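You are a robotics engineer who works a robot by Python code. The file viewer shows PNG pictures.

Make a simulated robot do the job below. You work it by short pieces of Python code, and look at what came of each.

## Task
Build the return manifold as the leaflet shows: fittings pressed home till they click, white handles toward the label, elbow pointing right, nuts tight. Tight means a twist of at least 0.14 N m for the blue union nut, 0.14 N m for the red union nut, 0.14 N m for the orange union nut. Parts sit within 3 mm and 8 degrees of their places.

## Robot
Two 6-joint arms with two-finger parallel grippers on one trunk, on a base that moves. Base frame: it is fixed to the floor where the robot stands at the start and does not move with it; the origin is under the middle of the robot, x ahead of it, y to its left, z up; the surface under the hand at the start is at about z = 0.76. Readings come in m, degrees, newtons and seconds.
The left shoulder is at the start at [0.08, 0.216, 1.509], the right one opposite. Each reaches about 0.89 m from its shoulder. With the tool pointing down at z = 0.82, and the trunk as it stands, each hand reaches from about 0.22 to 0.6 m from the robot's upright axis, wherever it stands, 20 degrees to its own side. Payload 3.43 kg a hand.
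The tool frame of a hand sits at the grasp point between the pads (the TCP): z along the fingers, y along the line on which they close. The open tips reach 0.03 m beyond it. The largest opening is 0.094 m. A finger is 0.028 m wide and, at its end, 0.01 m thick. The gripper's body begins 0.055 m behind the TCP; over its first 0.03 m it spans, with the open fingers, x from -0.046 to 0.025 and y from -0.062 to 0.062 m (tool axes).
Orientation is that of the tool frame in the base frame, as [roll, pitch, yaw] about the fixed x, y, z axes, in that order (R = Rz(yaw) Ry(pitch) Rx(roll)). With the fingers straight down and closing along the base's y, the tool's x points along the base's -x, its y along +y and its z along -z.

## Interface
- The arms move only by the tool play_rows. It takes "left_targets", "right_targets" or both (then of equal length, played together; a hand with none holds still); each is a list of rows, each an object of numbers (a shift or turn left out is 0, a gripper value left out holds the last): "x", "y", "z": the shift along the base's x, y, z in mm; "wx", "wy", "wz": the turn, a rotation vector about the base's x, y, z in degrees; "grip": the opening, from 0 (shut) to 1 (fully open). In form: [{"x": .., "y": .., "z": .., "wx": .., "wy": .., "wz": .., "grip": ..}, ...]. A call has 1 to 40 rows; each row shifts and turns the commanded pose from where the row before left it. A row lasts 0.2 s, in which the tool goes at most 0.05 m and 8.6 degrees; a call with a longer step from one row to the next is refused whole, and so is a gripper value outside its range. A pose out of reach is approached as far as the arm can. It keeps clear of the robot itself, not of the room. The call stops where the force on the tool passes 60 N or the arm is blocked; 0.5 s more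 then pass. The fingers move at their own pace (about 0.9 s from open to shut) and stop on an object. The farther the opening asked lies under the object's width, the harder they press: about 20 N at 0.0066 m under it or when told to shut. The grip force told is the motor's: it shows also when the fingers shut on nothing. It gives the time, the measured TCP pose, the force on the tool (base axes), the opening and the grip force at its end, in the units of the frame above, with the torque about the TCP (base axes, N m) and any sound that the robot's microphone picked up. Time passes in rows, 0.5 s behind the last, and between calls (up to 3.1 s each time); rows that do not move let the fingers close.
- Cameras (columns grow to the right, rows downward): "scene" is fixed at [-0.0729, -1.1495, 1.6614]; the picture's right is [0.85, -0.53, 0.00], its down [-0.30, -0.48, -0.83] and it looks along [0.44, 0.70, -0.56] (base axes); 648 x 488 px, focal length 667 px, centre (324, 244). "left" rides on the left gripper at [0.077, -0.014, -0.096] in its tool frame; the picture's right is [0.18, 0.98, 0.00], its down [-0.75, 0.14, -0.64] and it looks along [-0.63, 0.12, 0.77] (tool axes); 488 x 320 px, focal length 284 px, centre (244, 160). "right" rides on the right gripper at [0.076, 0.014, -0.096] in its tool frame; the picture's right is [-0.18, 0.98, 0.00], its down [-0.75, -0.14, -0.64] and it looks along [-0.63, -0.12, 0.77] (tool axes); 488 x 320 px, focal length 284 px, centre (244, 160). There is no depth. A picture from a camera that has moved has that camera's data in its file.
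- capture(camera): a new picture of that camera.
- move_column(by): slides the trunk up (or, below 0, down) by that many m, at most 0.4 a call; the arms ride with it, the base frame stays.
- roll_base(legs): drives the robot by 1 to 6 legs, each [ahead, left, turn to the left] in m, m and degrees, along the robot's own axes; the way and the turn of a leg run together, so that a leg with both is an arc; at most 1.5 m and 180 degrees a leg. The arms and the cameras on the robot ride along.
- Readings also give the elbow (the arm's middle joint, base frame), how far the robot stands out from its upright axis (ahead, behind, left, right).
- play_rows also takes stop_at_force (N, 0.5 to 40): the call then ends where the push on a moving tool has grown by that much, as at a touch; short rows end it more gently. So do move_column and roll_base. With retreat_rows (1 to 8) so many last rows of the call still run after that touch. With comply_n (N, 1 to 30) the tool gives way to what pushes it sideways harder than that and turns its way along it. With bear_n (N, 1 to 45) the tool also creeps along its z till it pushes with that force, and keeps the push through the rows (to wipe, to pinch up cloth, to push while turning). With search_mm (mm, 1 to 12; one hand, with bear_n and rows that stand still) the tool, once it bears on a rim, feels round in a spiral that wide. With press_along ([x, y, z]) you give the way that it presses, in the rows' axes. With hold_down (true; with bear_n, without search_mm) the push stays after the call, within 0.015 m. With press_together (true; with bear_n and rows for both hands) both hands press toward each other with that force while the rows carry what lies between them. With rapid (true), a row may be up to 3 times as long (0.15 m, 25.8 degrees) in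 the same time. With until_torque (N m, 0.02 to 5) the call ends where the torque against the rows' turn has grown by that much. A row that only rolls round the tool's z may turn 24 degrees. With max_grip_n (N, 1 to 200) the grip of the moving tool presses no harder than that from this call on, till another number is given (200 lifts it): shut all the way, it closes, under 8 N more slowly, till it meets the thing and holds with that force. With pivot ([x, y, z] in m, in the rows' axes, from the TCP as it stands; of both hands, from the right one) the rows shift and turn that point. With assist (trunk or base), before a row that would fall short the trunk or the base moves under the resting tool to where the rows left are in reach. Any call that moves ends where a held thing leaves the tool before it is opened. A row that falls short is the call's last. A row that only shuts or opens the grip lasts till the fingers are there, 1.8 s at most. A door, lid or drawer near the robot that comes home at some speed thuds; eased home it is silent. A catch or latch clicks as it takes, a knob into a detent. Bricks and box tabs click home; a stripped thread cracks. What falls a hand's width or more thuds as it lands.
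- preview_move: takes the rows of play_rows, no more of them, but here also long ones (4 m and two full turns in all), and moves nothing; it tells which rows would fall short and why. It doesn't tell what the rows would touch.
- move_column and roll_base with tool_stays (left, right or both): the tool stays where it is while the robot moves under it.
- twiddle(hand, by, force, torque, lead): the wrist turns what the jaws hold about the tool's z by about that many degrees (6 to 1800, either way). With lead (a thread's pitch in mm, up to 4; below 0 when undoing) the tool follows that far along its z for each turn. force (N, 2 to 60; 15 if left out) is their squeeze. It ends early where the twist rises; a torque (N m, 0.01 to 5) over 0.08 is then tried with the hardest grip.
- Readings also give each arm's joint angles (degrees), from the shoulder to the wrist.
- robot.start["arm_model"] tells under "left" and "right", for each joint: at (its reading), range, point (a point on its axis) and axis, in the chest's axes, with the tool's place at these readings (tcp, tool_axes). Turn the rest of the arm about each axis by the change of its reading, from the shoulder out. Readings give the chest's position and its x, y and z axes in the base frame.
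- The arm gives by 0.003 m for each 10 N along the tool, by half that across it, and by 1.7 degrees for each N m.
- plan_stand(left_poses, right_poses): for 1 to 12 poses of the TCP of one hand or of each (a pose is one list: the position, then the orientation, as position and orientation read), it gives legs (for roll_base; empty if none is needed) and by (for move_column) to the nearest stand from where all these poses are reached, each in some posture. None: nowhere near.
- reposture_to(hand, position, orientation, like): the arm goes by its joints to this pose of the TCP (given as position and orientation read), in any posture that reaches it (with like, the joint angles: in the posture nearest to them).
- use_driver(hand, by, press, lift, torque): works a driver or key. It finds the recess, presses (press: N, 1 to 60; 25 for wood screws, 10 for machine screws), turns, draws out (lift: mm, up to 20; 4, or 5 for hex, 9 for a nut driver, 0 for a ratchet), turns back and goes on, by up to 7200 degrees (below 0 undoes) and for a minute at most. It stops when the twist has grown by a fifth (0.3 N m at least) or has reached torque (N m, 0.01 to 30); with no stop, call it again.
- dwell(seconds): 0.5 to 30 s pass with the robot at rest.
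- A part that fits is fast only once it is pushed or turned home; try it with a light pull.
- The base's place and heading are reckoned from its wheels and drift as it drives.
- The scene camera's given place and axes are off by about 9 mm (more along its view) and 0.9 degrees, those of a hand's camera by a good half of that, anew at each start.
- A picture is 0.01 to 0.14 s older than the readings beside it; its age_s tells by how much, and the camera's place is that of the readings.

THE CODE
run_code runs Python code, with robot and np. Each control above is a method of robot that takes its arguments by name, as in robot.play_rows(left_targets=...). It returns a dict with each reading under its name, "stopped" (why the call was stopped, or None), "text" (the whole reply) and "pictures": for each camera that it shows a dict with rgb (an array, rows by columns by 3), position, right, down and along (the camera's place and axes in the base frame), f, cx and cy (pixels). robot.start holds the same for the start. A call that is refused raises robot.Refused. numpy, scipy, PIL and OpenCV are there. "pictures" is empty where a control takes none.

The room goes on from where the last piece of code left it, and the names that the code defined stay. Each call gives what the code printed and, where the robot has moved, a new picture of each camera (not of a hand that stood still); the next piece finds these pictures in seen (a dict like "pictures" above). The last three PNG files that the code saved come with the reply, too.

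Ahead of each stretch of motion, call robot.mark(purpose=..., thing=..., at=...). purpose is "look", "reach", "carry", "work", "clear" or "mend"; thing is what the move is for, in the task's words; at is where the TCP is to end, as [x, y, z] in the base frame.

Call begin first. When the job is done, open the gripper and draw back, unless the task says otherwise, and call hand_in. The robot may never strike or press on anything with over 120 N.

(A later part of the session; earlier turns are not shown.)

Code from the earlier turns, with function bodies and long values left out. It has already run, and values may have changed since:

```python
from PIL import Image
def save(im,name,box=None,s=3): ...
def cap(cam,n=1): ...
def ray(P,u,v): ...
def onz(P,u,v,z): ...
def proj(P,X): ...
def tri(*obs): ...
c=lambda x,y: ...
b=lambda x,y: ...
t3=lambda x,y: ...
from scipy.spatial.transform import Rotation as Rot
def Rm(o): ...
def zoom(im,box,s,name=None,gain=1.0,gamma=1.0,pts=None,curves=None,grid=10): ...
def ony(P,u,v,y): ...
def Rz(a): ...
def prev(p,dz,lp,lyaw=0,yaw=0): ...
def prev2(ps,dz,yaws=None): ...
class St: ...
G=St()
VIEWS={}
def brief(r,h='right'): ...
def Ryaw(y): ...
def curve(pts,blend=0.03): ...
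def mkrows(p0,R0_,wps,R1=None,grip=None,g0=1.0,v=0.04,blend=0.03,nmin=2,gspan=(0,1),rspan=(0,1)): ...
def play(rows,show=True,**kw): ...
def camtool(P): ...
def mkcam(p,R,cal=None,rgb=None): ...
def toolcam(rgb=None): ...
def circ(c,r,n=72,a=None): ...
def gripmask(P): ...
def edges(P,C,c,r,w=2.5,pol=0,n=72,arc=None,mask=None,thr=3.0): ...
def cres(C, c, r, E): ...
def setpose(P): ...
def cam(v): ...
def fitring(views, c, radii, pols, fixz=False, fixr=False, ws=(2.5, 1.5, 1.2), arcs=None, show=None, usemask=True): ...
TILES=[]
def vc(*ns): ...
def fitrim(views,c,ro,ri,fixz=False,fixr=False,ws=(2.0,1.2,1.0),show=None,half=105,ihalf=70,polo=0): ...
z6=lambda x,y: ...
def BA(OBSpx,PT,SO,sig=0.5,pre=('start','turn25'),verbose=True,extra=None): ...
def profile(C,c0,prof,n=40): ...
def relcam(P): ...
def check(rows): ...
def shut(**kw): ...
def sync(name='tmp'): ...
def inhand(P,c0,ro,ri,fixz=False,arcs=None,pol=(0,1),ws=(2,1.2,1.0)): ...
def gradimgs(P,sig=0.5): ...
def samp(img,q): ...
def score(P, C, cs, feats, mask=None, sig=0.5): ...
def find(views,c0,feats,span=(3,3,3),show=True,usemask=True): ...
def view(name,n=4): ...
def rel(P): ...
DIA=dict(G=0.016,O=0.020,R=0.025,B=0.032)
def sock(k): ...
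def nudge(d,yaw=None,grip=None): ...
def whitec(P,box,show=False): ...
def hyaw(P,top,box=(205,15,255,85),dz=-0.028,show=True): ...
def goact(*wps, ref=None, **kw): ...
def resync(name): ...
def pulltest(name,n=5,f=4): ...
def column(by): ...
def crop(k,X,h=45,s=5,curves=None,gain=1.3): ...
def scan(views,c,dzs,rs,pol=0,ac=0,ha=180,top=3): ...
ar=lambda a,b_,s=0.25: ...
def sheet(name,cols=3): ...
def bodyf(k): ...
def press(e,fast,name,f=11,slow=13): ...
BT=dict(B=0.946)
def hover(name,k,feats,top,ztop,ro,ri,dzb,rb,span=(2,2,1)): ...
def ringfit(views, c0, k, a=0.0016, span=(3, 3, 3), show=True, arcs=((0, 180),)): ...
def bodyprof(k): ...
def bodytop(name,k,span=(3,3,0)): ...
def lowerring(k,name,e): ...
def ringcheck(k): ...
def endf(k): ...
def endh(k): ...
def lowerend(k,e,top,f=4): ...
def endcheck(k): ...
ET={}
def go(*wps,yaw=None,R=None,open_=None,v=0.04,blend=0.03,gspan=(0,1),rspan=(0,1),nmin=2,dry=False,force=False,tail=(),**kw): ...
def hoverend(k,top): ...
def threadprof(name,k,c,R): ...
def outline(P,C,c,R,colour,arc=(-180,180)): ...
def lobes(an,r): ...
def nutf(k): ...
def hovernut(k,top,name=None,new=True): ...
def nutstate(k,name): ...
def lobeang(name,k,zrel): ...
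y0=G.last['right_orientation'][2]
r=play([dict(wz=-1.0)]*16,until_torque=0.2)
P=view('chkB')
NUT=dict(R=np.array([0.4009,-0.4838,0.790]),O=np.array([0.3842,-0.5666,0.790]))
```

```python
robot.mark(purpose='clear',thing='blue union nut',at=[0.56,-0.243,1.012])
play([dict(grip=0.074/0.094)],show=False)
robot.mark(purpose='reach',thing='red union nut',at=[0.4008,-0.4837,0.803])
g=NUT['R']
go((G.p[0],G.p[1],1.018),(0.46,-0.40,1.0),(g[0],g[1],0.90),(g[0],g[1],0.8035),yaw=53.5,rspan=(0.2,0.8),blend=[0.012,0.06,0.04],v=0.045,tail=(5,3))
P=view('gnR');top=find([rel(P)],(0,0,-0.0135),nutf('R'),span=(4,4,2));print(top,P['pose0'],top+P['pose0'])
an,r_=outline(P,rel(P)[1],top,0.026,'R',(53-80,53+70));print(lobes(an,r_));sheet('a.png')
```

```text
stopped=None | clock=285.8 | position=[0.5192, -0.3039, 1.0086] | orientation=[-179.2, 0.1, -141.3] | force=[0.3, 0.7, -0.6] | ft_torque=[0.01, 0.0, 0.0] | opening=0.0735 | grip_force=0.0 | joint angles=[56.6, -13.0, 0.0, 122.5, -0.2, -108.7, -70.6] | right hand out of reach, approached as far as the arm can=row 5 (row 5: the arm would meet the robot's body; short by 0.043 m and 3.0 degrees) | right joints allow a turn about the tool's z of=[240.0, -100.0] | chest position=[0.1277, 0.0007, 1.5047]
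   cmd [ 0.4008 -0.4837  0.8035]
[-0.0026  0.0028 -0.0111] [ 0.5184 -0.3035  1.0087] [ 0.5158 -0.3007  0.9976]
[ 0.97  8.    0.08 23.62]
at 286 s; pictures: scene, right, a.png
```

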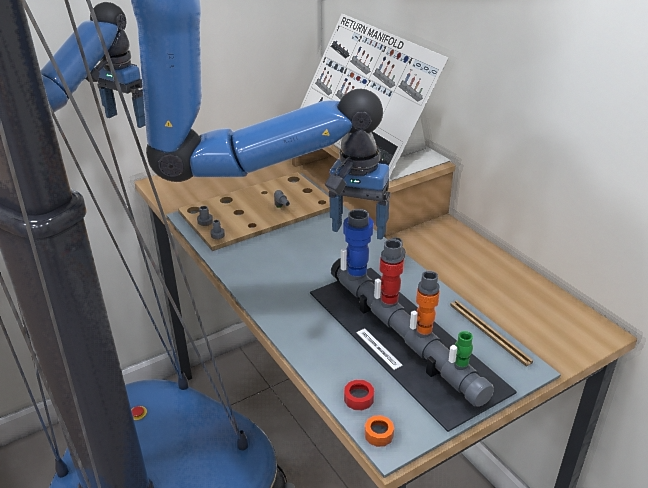

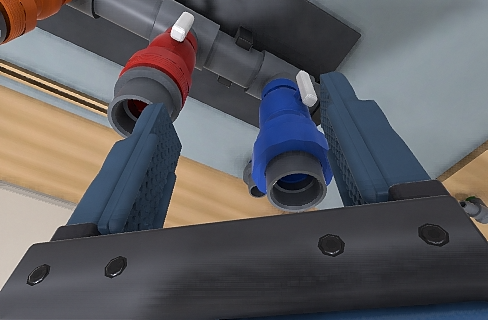

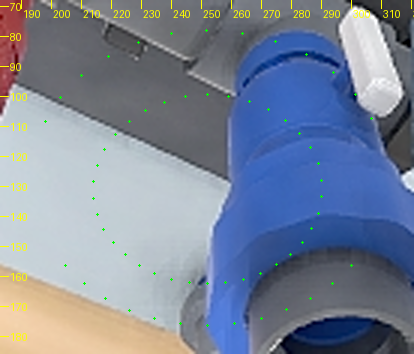

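```python
def play(rows,show=True,**kw):
    r=robot.play_rows(right_targets=rows,**kw); G.last=r
    for q in rows:
        G.p=G.p+np.array([q.get(k,0) for k in 'xyz'])/1000
        G.R=Rot.from_rotvec([q.get(k,0) for k in('wx','wy','wz')],degrees=True).as_matrix()@G.R
        if 'grip' in q: G.grip=q['grip']
    if show: brief(r); print('   cmd',G.p)
    if any('out of reach' in k for k in r) or (r['stopped'] and 'left the tool' in r['stopped']):
        sync();brief(r);raise RuntimeError('move cut short')
    return r
sync()
go((0.52,-0.43,1.003),(0.45,-0.478,0.95),(g[0],g[1],0.88),yaw=53.5,blend=[0.05,0.04],v=0.04)
print(G.last['right_elbow'])
```

```text
stopped=None | clock=288.2 | position=[0.4017, -0.4864, 0.88] | orientation=[179.9, -0.3, -126.6] | force=[-0.2, 0.2, 0.3] | ft_torque=[0.02, 0.01, -0.03] | opening=0.0735 | grip_force=0.0 | joint angles=[95.7, -1.5, 0.0, 88.3, -0.3, -86.8, -124.2] | right joints allow a turn about the tool's z of=[290.0, -40.0] | chest position=[0.1272, 0.0002, 1.5047]
   cmd [ 0.4008 -0.4837  0.88  ]
[0.3005, -0.1889, 1.1406]
at 288 s; pictures: scene, right
```

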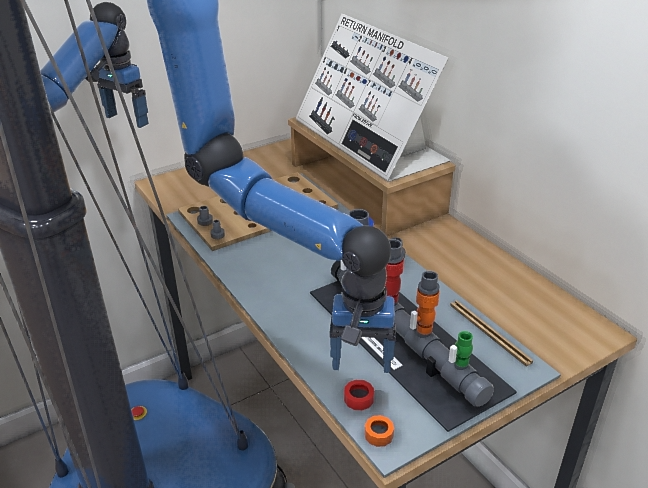

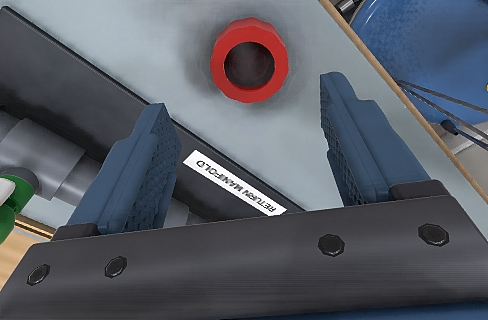

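```python
P=view('hovnR');X=find([(P,cam('hovnR'))],NUT['R'],nutf('R'),span=(3,3,0),show=False);print(X,P['pose0']-P['cmd'])
off=P['pose0']-P['cmd'];t=X[:2]-off[:2]*0.7
go((t[0],t[1],0.86),(t[0],t[1],0.803),open_=0.068,blend=0.015,v=0.03,tail=(5,3))
P=view('gnR');top=find([rel(P)],(0,0,-0.0135),nutf('R'),span=(4,4,2));print(top,P['pose0'],top+P['pose0'])
an,r_=outline(P,rel(P)[1],top,0.026,'R',(53-80,53+70));print(lobes(an,r_));sheet('a.png')
```

```text
[ 0.3996 -0.4827  0.79  ] [ 0.001  -0.0017  0.0006]
stopped=None | clock=289.8 | position=[0.4008, -0.4835, 0.8035] | orientation=[180.0, -0.3, -126.0] | force=[0.0, 0.0, 1.0] | ft_torque=[-0.03, 0.0, 0.03] | opening=0.0679 | grip_force=0.1 | joint angles=[95.7, 1.8, 0.0, 70.2, -0.3, -71.9, -124.6] | right joints allow a turn about the tool's z of=[290.0, -40.0] | chest position=[0.1272, 0.0001, 1.5047]
   cmd [ 0.3989 -0.4815  0.803 ]
[-0.0006 -0.0004 -0.0147] [ 0.3999 -0.4832  0.8032] [ 0.3993 -0.4836  0.7885]
[ 0.41 12.    8.18 26.15]
at 290 s; pictures: scene, right, a.png
```

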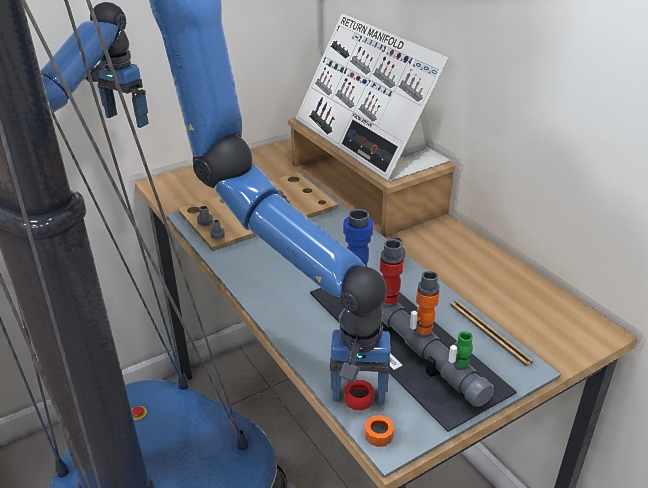

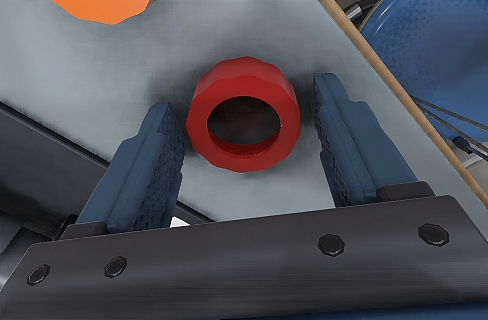

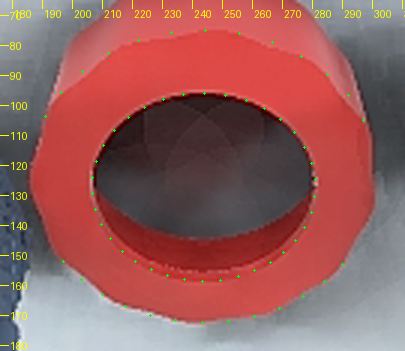

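```python
shut()
P=view('gnR2');top=find([rel(P)],top,nutf('R'),span=(2,2,1),show=False);print(top)
robot.mark(purpose='carry',thing='red union nut onto the red union',at=[0.561,-0.353,0.966])
t=ET['R'][:2]-top[:2]-[0.0005,0.0]
go((G.p[0],G.p[1],0.90),(0.475,-0.43,1.016),(t[0],t[1],1.016),(t[0],t[1],ET['R'][2]+0.006-top[2]),blend=[0.04,0.04,0.012],v=0.032,tail=(6,4,2))
top,e=hovernut('R',top)
```

```text
stopped=None | clock=291.1 | position=[0.4009, -0.4833, 0.8032] | orientation=[180.0, -0.3, -126.0] | force=[-0.4, -0.2, 1.2] | mean force=[-0.38, 0.07, 0.41] | ft_torque=[-0.01, -0.02, -0.01] | opening=0.0527 | grip_force=20.6 | joint angles=[95.6, 1.8, 0.0, 70.1, -0.3, -71.8, -124.6] | right joints allow a turn about the tool's z of=[290.0, -40.0] | chest position=[0.1271, 0.0003, 1.5047]
   cmd [ 0.3989 -0.4815  0.803 ]
[-0.0009 -0.0006 -0.0143]
stopped=None | clock=294.8 | position=[0.5651, -0.3533, 0.9846] | orientation=[180.0, -0.3, -126.0] | force=[0.3, -0.4, -0.5] | ft_torque=[-0.02, -0.02, 0.0] | opening=0.0521 | grip_force=18.9 | joint angles=[59.6, -3.0, 0.0, 108.6, -0.3, -105.6, -88.7] | right joints allow a turn about the tool's z of=[260.0, -80.0] | chest position=[0.1273, 0.0002, 1.5047]
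   cmd [ 0.5617 -0.3522  0.9828]
in hand [-0.0025 -0.0003 -0.0143] pose [ 0.5634 -0.3525  0.9848] end [ 0.562  -0.3523  0.9625] err [0.0011 0.0005] by axis [0.0004 0.    ] lag [ 0.0017 -0.0003  0.002 ]
at 295 s; pictures: scene, right, a.png
```

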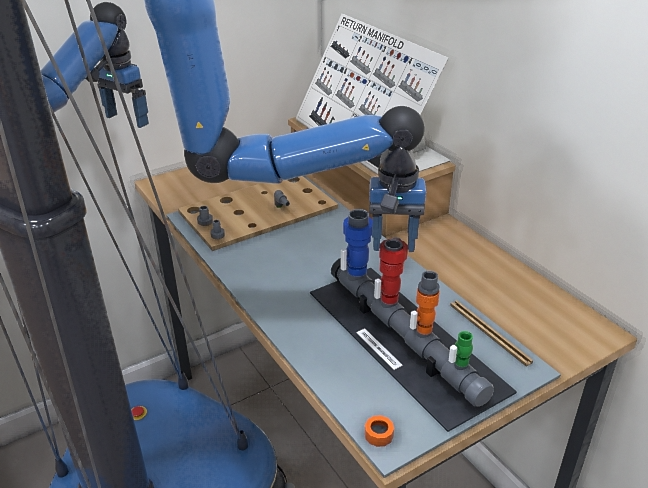

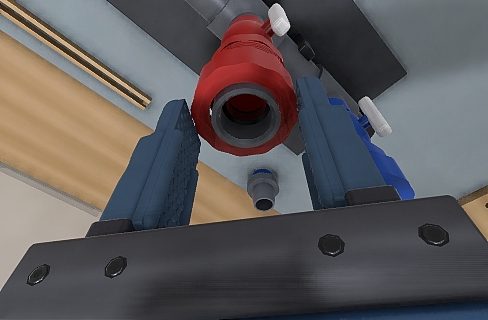

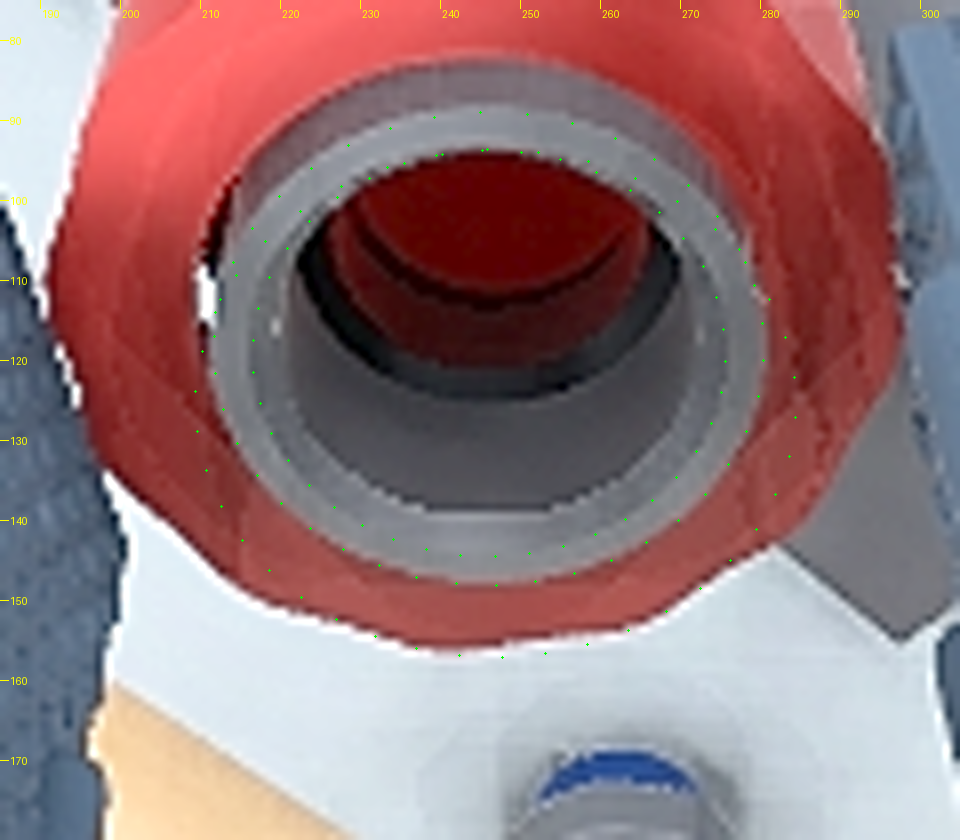

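```python
P=VIEWS['overnR'];r_=DIA['R']/2
fe=[(0,r_+0.0046,0,180,70),(0,r_+0.0137,0,0,60),(0,r_+0.0137,0,180,50)]
t2=find([rel(P)],(-0.001,0,-0.026),fe,span=(4,4,4));print(t2,t2+P['pose0'])
TILES.append(zoom(P['rgb'],(165,20,325,180),6,gain=1.3,gamma=0.8))
Sx=cap('scene',6);TILES.append(zoom(Sx['rgb'],(365,215,425,290),10,gain=1.2,gamma=0.8));sheet('a.png')
```

```text
[-0.001  -0.0006 -0.0276] [ 0.5624 -0.3531  0.9572]
at 295 s; pictures: a.png
```

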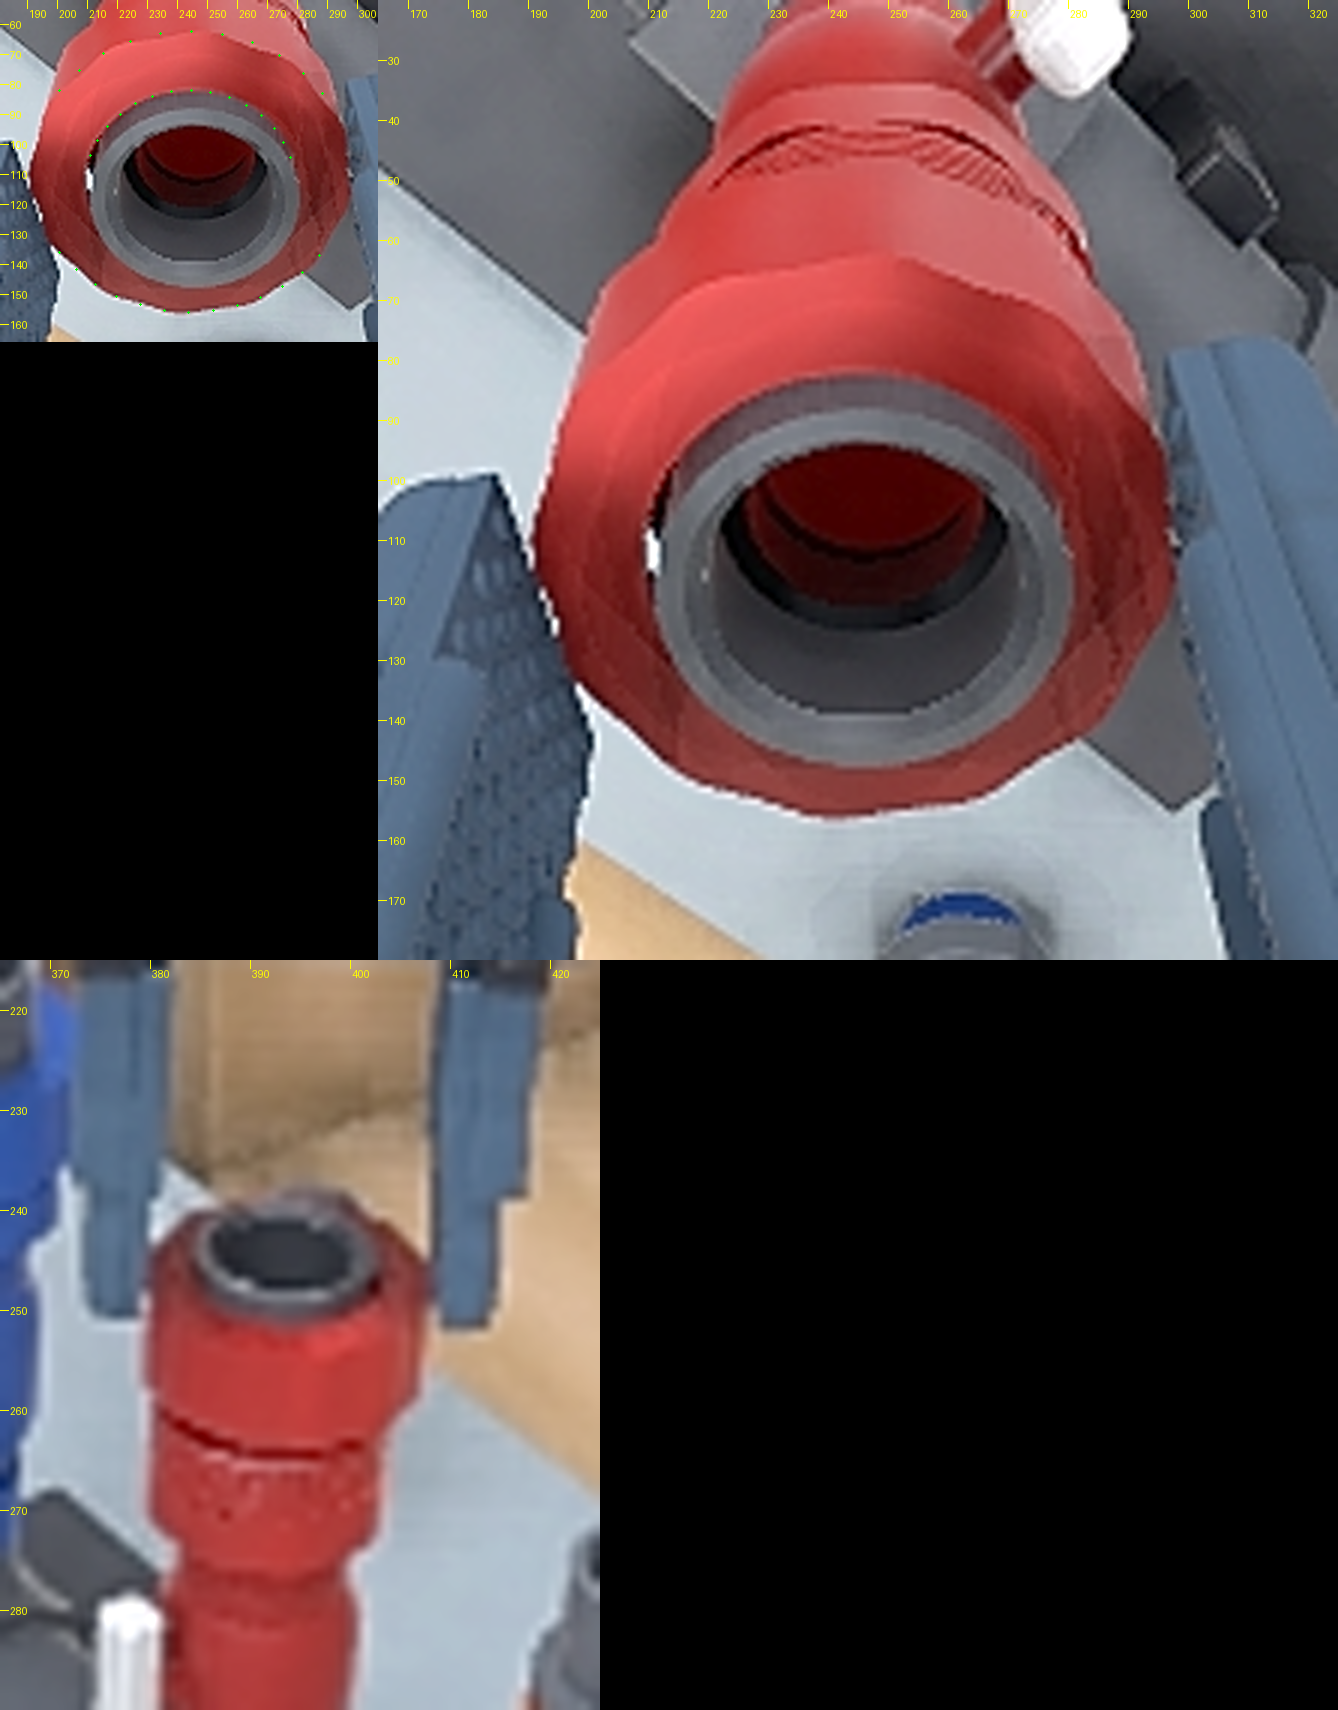

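```python
an,r_o=outline(P,rel(P)[1],t2,0.026,'R',(54-70,54+60));print('lobes now',lobes(an,r_o))
robot.mark(purpose='mend',thing='red union nut that slid down the pads',at=[0.562,-0.353,0.966])
r=play([dict(x=-0.3,z=-1.5)]+[dict(z=-1.5)]*6,stop_at_force=2.5)
P=resync('onR');t3_=find([rel(P)],t2,fe,span=(2,2,3));print(t3_,t3_+P['pose0'],'bottom vs shoulder',t3_[2]+P['pose0'][2]-0.0195-(BT['R']-0.007));sheet('a.png')
```

```text
lobes now [ 0.4  12.    7.92 26.27]
stopped=stopped in row 5 (right hand): the force on the tool changed by as much as was asked; the commanded pose now lies on the row's line, as far along as the tool got | clock=296.3 | position=[0.5616, -0.3537, 0.9798] | orientation=[179.9, -0.3, -126.0] | force=[-2.3, 0.4, -0.3] | ft_torque=[0.02, 0.06, -0.03] | opening=0.0521 | grip_force=19.1 | joint angles=[59.6, -3.2, 0.0, 107.9, -0.4, -104.9, -88.7] | right joints allow a turn about the tool's z of=[260.0, -80.0] | chest position=[0.1264, 0.0005, 1.5036] | stopped in row 5 (right hand)=the force on the tool changed by as much as was asked; the commanded pose now lies on the row's line, as far along as the tool got
   cmd [ 0.5614 -0.3522  0.9723]
[-0.0014 -0.0012 -0.0283] [ 0.5599 -0.3535  0.9517] bottom vs shoulder -0.00012669341734439232
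at 296 s; pictures: scene, right, a.png
```

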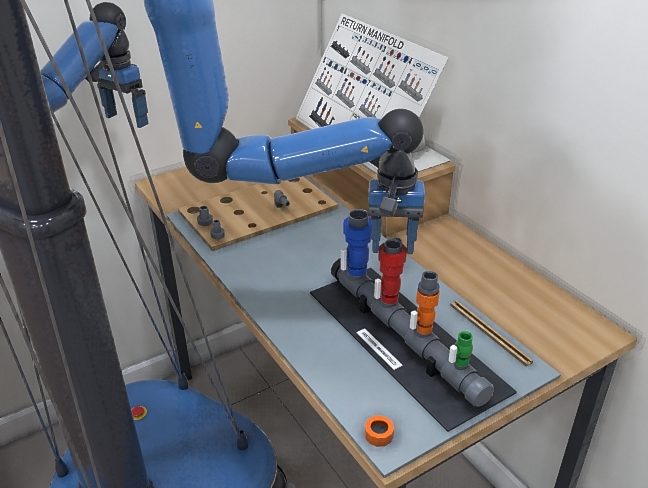

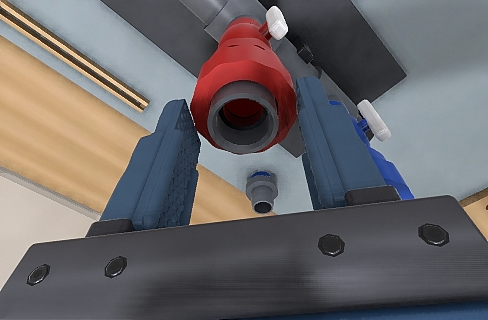

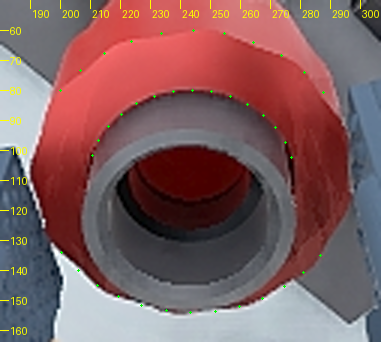

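```python
play([dict(grip=0.064/0.094)],show=False)
play([dict(x=-0.6,y=-0.6,z=-4.0),dict(z=-7.0),dict(z=-4.0)],show=False)
P=view('onR2');top=find([rel(P)],(0,0,-0.013),fe,span=(3,3,3));print(top,top+P['pose0'])
assert np.abs(top[:2]).max()<0.002
shut()
robot.mark(purpose='work',thing='screw the red union nut tight',at=[0.561,-0.353,0.956])
z0=G.last['right_position'][2]
rows=[dict(wz=-8.0),dict(wz=-14.0)]+[dict(wz=-20.0)]*10+[dict(wz=-12.0)]
r=play(rows,bear_n=4,until_torque=0.15,pivot=[float(top[0]*0.6),float(top[1]*0.6),0.0])
print('sank mm',(z0-r['right_position'][2])*1000)
P=view('st1R');TILES.append(zoom(P['rgb'],(165,30,325,190),6,gain=1.5,gamma=0.7));sheet('a.png')
```

```text
[-0.0019  0.0002 -0.0127] [ 0.5601 -0.3537  0.952 ]
stopped=None | clock=299.2 | position=[0.5611, -0.3535, 0.9646] | orientation=[179.7, -0.3, -126.2] | force=[-2.9, 1.5, 0.9] | mean force=[-0.71, 0.51, 0.53] | ft_torque=[0.03, 0.02, 0.04] | opening=0.0523 | grip_force=20.4 | joint angles=[59.8, -3.4, 0.0, 105.4, -0.4, -102.3, -88.9] | right joints allow a turn about the tool's z of=[260.0, -80.0] | chest position=[0.1268, 0.0002, 1.5037]
   cmd [ 0.5608 -0.3528  0.964 ]
stopped=None | clock=302.5 | position=[0.5608, -0.3531, 0.9618] | orientation=[179.7, -0.2, -0.6] | force=[-1.6, -2.0, 3.0] | ft_torque=[0.01, 0.03, 0.01] | opening=0.0523 | grip_force=19.7 | joint angles=[60.0, -4.0, 0.0, 105.7, -0.1, -101.4, 145.4] | right joints allow a turn about the tool's z of=[20.0, -310.0] | chest position=[0.1253, -0.0014, 1.5029]
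   cmd [ 0.5608 -0.3528  0.964 ]
sank mm 2.8000000000000247
at 302 s; pictures: scene, right, a.png
```

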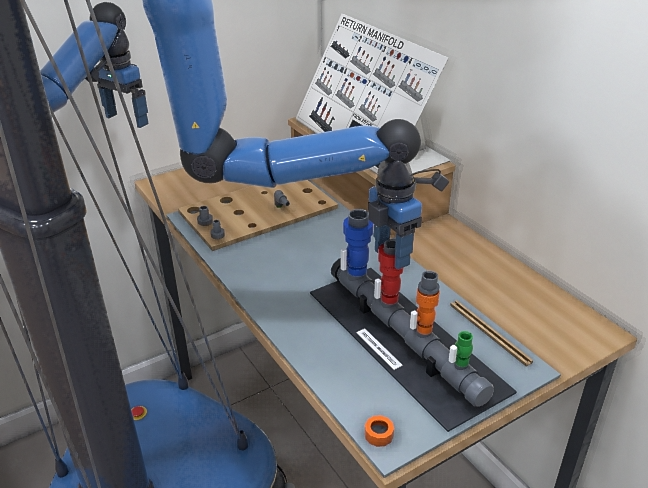

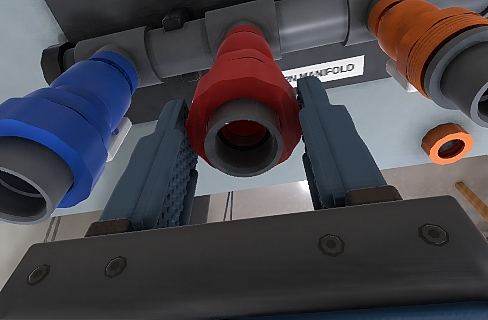

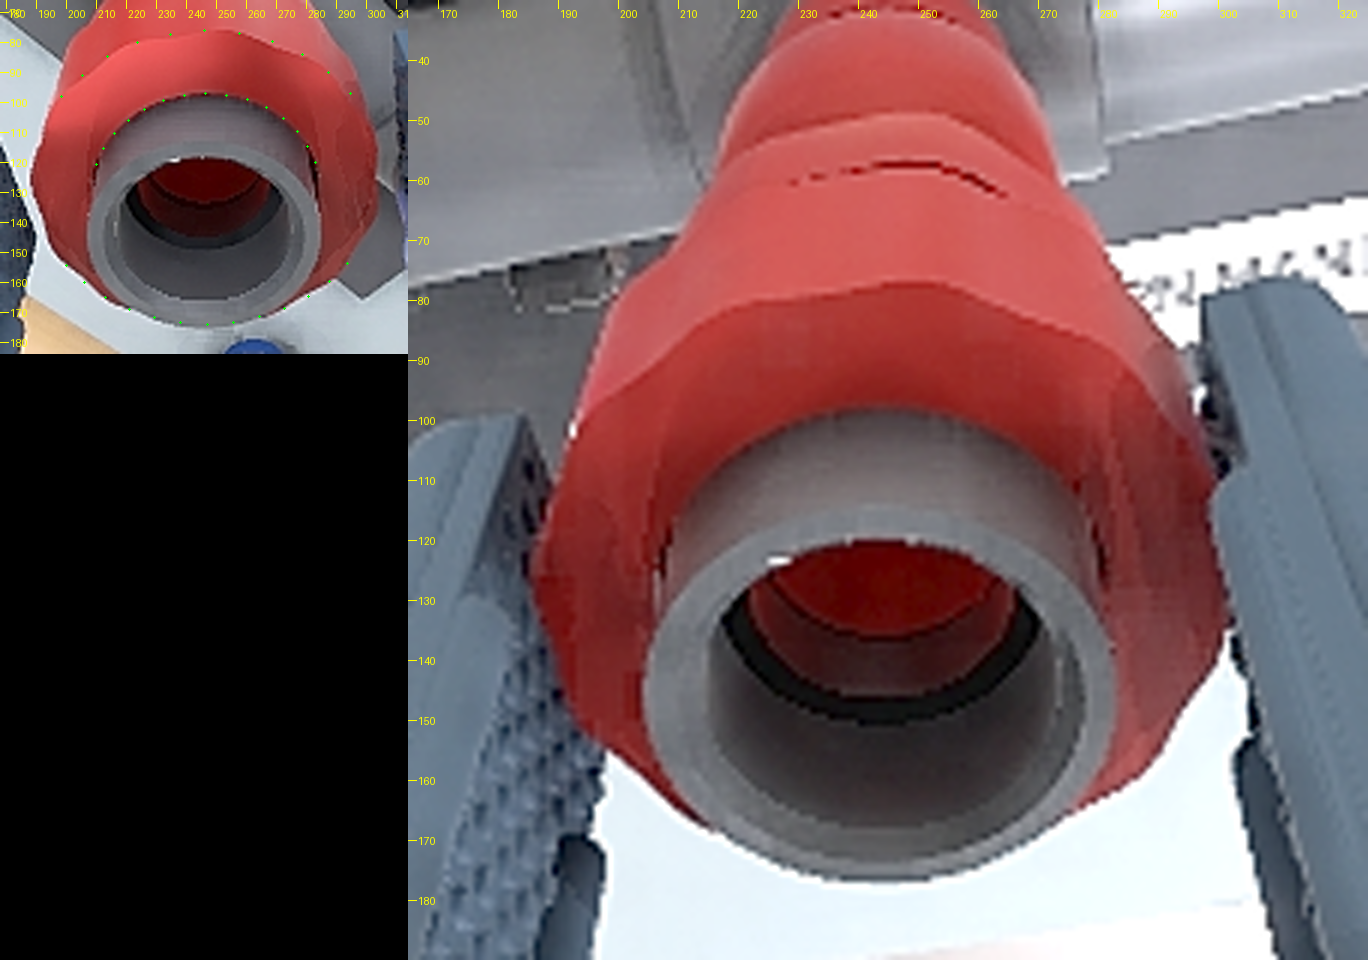

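```python
r=robot.twiddle(hand='right',by=1440,force=15,torque=0.22,lead=2.5);G.last=r;brief(r)
nutstate('R','tw1R')
```

```text
stopped=the twist at the wrist rose to the torque asked for | clock=364.1 | position=[0.5614, -0.3526, 0.9574] | orientation=[-179.8, 0.6, 103.5] | force=[-0.5, -0.2, -0.4] | mean force=[0.07, 0.2, 0.18] | ft_torque=[-0.02, 0.03, -0.02] | opening=0.0669 | grip_force=0.1 | joint angles=[59.8, -4.1, 0.0, 104.7, -0.4, -100.2, 41.5] | chest position=[0.1268, 0.0001, 1.5032] | fingers rolled=832.0 | strokes=7
end top [ 0.5616 -0.3528  0.9639] nut top below end top mm -19.7 pose [ 0.561  -0.3518  0.9571]
at 364 s; pictures: scene, right, a.png
```

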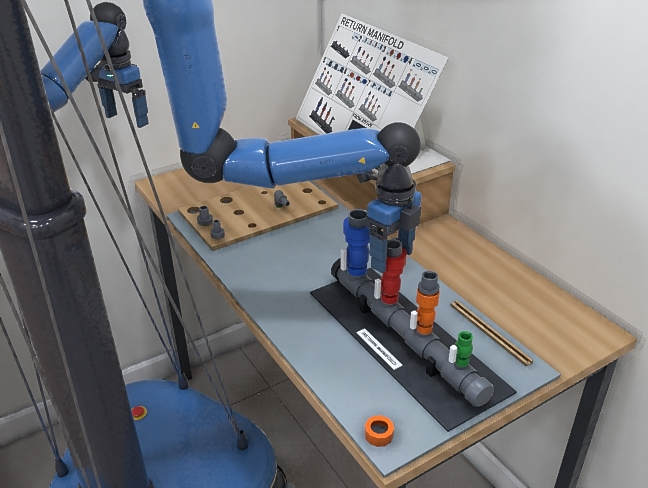

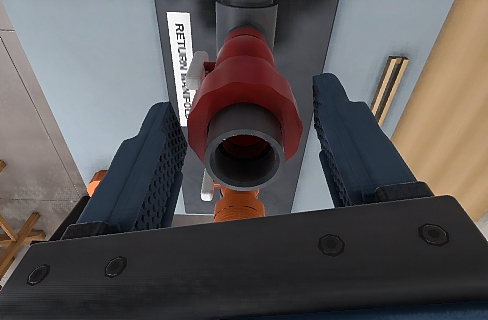

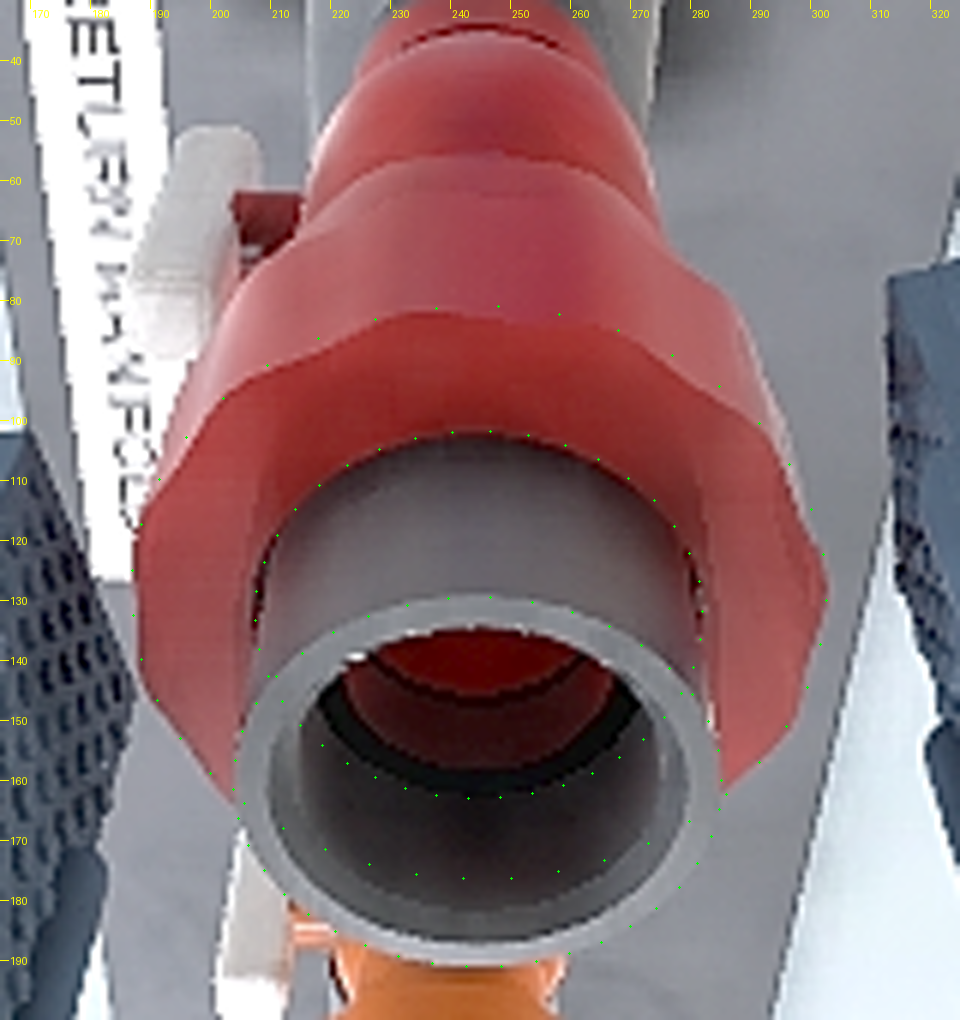

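```python
import inspect
S=cap('scene',4);Image.fromarray(S['rgb']).resize((1296,976),Image.BICUBIC).save('a.png')
P=cap('right',2);Image.fromarray(P['rgb']).resize((976,640),Image.BICUBIC).save('b.png')
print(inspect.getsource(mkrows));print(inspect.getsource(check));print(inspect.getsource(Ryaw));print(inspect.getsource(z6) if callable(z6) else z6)
for n in['gnB3','gnB4','gnB5','gnR','hovnR','gnR2','overnR','onR','onR2','st1R']:print(n,VIEWS[n]['pose0'],VIEWS[n]['ori'],VIEWS[n]['open'],VIEWS[n]['joints'])
```

```text
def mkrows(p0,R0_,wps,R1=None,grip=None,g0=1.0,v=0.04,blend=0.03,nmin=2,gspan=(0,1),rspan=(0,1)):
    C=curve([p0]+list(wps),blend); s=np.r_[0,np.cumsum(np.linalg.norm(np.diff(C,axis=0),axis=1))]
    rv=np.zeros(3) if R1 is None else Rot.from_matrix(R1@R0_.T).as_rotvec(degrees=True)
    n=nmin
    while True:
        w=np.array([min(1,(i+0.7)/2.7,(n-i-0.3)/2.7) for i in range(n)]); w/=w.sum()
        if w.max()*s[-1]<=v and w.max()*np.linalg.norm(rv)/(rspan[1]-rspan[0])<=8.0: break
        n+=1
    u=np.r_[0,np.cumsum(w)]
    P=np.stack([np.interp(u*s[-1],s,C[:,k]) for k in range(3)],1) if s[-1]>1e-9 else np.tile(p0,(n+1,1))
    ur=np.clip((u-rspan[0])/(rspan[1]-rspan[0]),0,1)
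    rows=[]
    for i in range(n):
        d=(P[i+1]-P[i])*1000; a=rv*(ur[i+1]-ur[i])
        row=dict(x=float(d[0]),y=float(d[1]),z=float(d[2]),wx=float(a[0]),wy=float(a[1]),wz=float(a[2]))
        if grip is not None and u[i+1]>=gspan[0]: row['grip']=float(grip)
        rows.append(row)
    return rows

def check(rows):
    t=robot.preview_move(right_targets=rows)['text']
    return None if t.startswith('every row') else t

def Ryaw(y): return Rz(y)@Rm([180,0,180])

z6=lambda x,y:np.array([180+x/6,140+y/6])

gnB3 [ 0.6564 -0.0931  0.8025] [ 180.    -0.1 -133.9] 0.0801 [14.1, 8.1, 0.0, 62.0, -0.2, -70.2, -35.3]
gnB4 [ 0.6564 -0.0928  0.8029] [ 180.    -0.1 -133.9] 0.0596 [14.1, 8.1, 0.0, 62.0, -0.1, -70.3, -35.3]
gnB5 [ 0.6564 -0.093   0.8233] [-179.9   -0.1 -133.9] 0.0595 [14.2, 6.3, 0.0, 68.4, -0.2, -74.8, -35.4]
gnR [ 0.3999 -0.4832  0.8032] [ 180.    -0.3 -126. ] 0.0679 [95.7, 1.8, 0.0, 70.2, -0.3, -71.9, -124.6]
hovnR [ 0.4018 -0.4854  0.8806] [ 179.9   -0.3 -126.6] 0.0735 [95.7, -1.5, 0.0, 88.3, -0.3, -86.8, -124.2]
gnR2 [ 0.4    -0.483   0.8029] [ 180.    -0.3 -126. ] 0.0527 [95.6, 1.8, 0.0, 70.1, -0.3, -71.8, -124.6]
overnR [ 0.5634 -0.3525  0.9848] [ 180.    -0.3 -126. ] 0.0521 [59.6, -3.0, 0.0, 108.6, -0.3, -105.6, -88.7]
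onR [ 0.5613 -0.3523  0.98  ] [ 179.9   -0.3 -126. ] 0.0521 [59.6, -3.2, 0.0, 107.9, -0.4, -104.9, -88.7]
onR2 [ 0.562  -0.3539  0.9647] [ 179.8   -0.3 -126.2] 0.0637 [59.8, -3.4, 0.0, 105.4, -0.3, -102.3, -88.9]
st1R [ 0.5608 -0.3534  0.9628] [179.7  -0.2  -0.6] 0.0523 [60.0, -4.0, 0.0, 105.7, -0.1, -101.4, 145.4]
at 364 s; pictures: a.png, b.png
```

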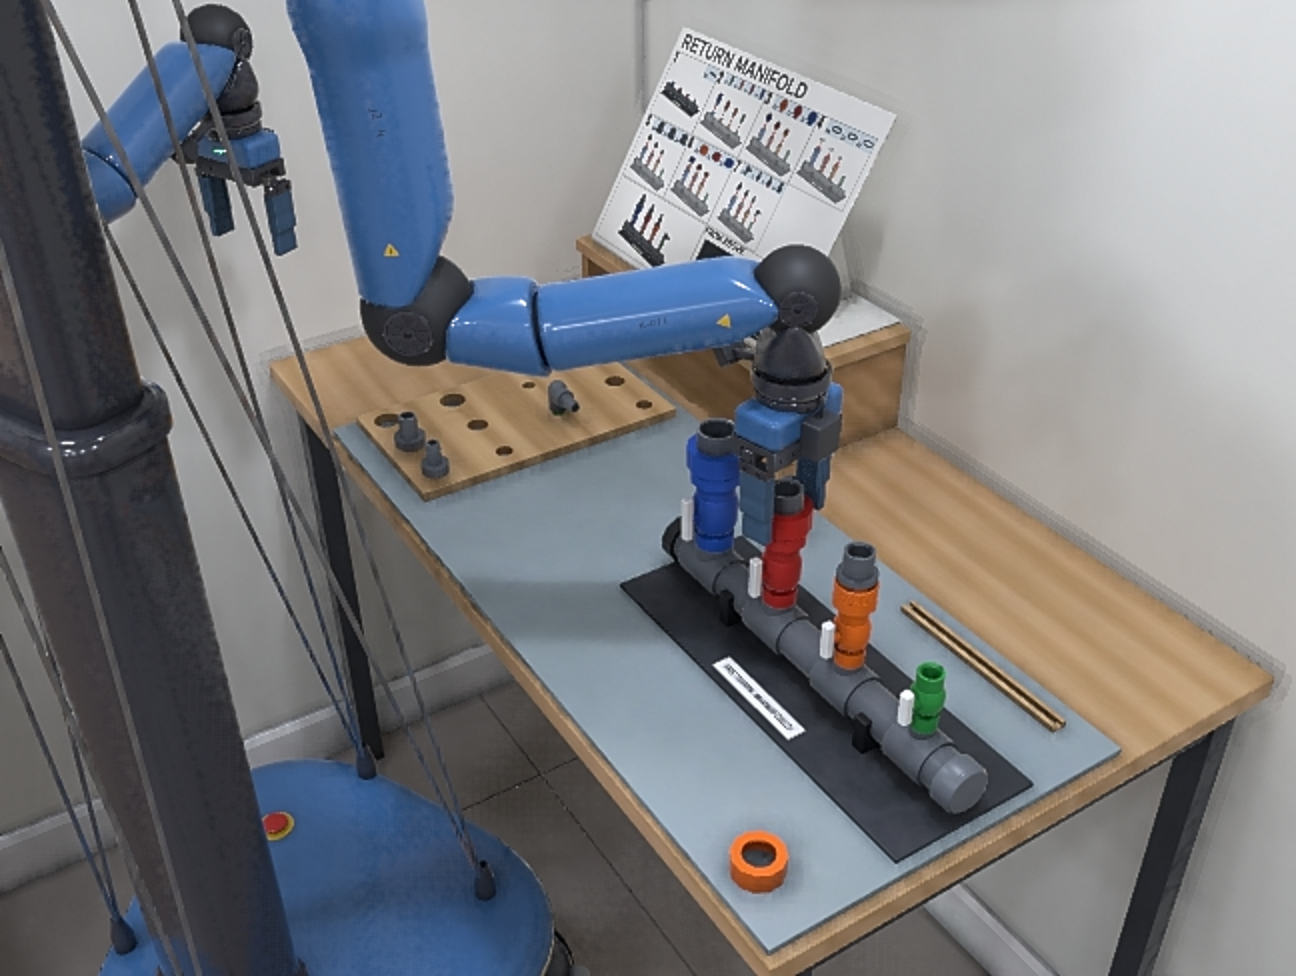

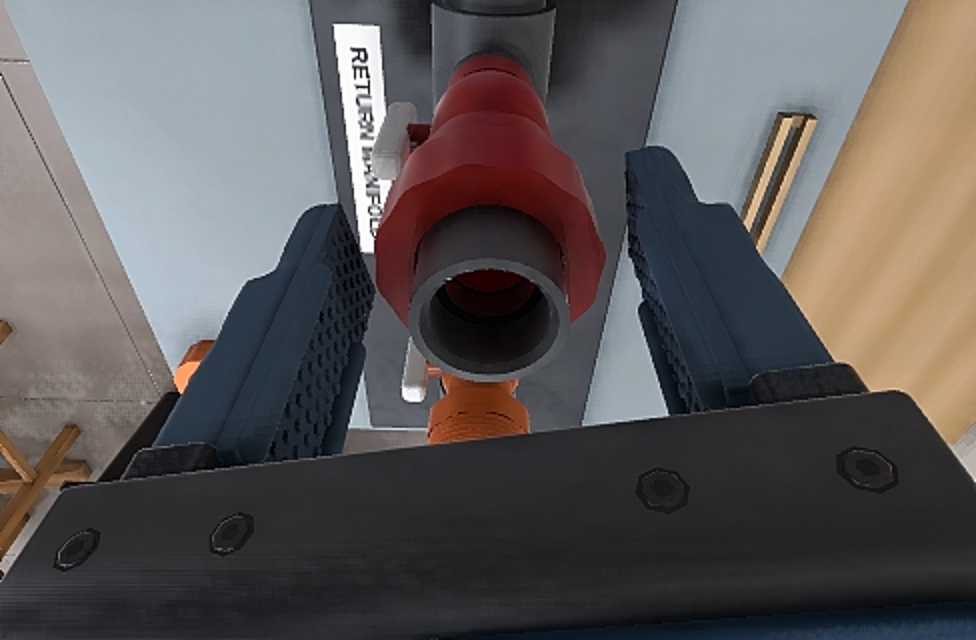

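```python
robot.mark(purpose='clear',thing='red union nut',at=[0.561,-0.352,1.01])
n=NUT['O']
rows=go([0.561,-0.352,1.015],[0.45,-0.49,1.0],[n[0],n[1],0.92],[n[0],n[1],0.87],yaw=34,open_=0.066,rspan=(0.17,0.95),v=0.045,dry=True)
print(np.round([[r[k] for k in('x','y','z','wz')] for r in rows[:8]],1))
```

```text
20 rows None
[[ -0.   -0.    5.8   0. ]
 [ -0.   -0.1  14.1   0. ]
 [ -1.3  -1.7  22.1   0. ]
 [-10.5 -13.1  13.    0. ]
 [-14.  -17.4  -0.6   6.9]
 [-14.  -17.4  -1.9   8. ]
 [-14.  -17.4  -1.9   8. ]
 [-14.  -17.4  -1.9   8. ]]
at 364 s; pictures: scene
```

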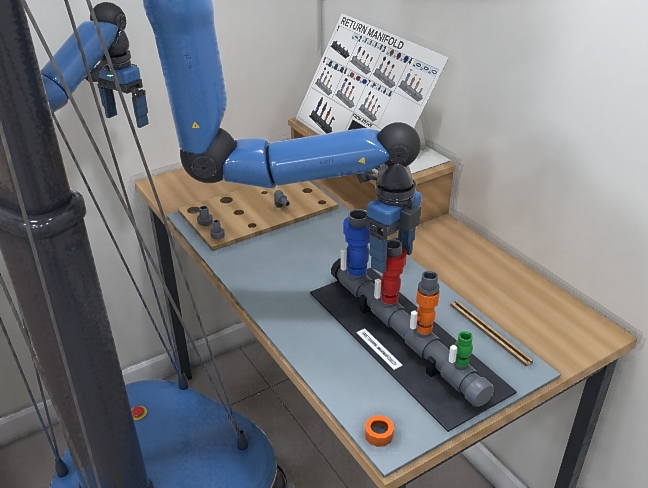

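```python
robot.mark(purpose='reach',thing='orange union nut',at=[float(n[0]),float(n[1]),0.802])
play(rows)
P=view('hovnO');C=cam('hovnO');r=DIA['O']/2
X=find([(P,C)],n,[(0,r+0.0046,0,0,180),(0,r+0.0139,0,0,180)],span=(5,5,0))
print('nut',X,'pose',P['pose0'],'cmd',G.p)
an,rr=outline(P,C,X,0.0237,'O',arc=(-180,180));print(lobes(an,rr))
an,rr=outline(P,C,X,0.0237,'O',arc=(-50,120));print(lobes(an,rr))
crop('hovnO',X,h=50,s=7);sheet('a.png')
```

```text
stopped=None | clock=368.5 | position=[0.3818, -0.5679, 0.8692] | orientation=[179.6, -0.2, -145.9] | force=[-0.6, -0.4, -0.1] | ft_torque=[0.01, -0.01, -0.02] | opening=0.066 | grip_force=0.1 | joint angles=[101.8, 11.5, 0.0, 70.3, -0.3, -82.1, -111.0] | right joints allow a turn about the tool's z of=[280.0, -60.0] | chest position=[0.1267, 0.0, 1.5032]
   cmd [ 0.3837 -0.5669  0.87  ]
nut [ 0.3824 -0.5653  0.79  ] pose [ 0.3821 -0.5671  0.8692] cmd [ 0.3837 -0.5669  0.87  ]
[  0.3   12.   -12.76  23.82]
[  0.36  12.   -12.05  23.57]
at 368 s; pictures: scene, right, a.png
```

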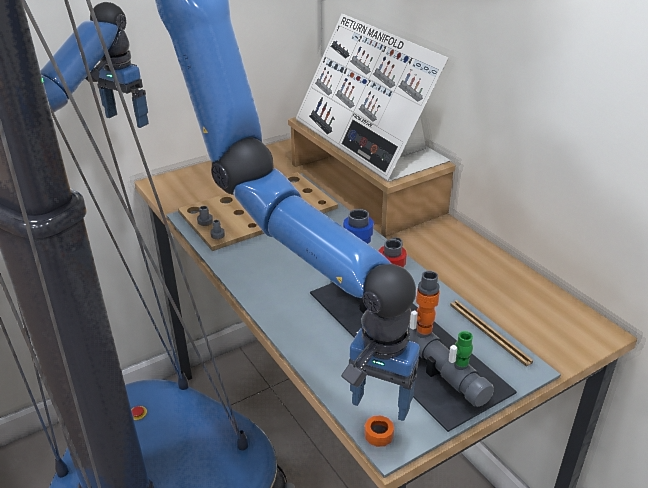

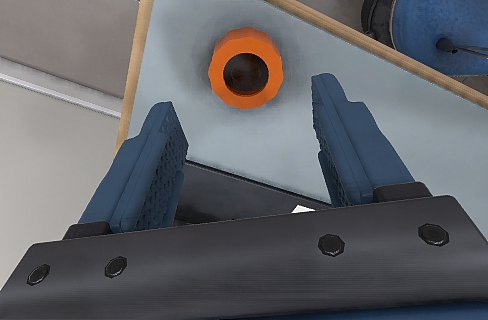

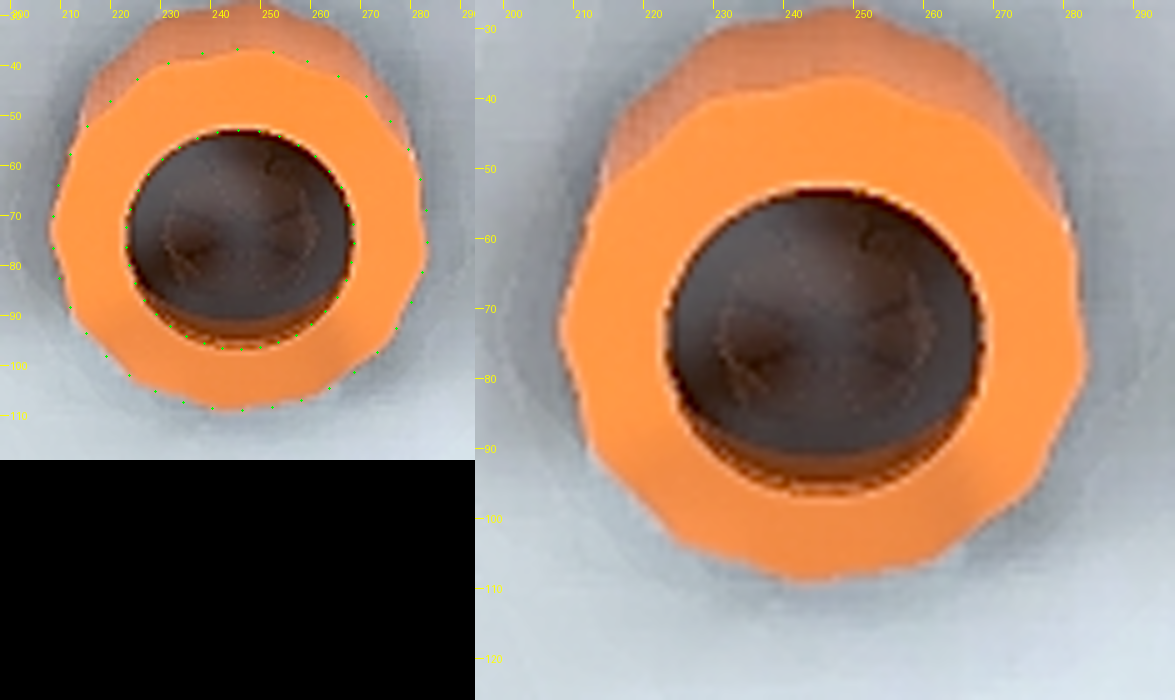

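```python
NUT['O']=X.copy();n=X
go([n[0],n[1],0.845],[n[0],n[1],0.8015],yaw=33,v=0.03,tail=(3,1.5))
P=view('gnO');top=find([rel(P)],[0,0,0.79-P['pose0'][2]],nutf('O'),span=(3,3,1));print('rel',top,'pose',P['pose0'],'abs',top+P['pose0'])
sheet('a.png')
```

```text
stopped=None | clock=370.0 | position=[0.3822, -0.5673, 0.8012] | orientation=[179.8, -0.1, -146.9] | force=[0.6, 0.2, -0.6] | ft_torque=[0.01, -0.02, -0.01] | opening=0.066 | grip_force=0.0 | joint angles=[102.1, 16.5, 0.0, 50.0, -0.1, -66.7, -110.3] | right joints allow a turn about the tool's z of=[280.0, -60.0] | chest position=[0.1268, -0.0001, 1.5032]
   cmd [ 0.3824 -0.5653  0.8015]
rel [ 0.0012  0.0006 -0.0114] pose [ 0.3815 -0.5668  0.8011] abs [ 0.3827 -0.5662  0.7897]
at 370 s; pictures: scene, right, a.png
```

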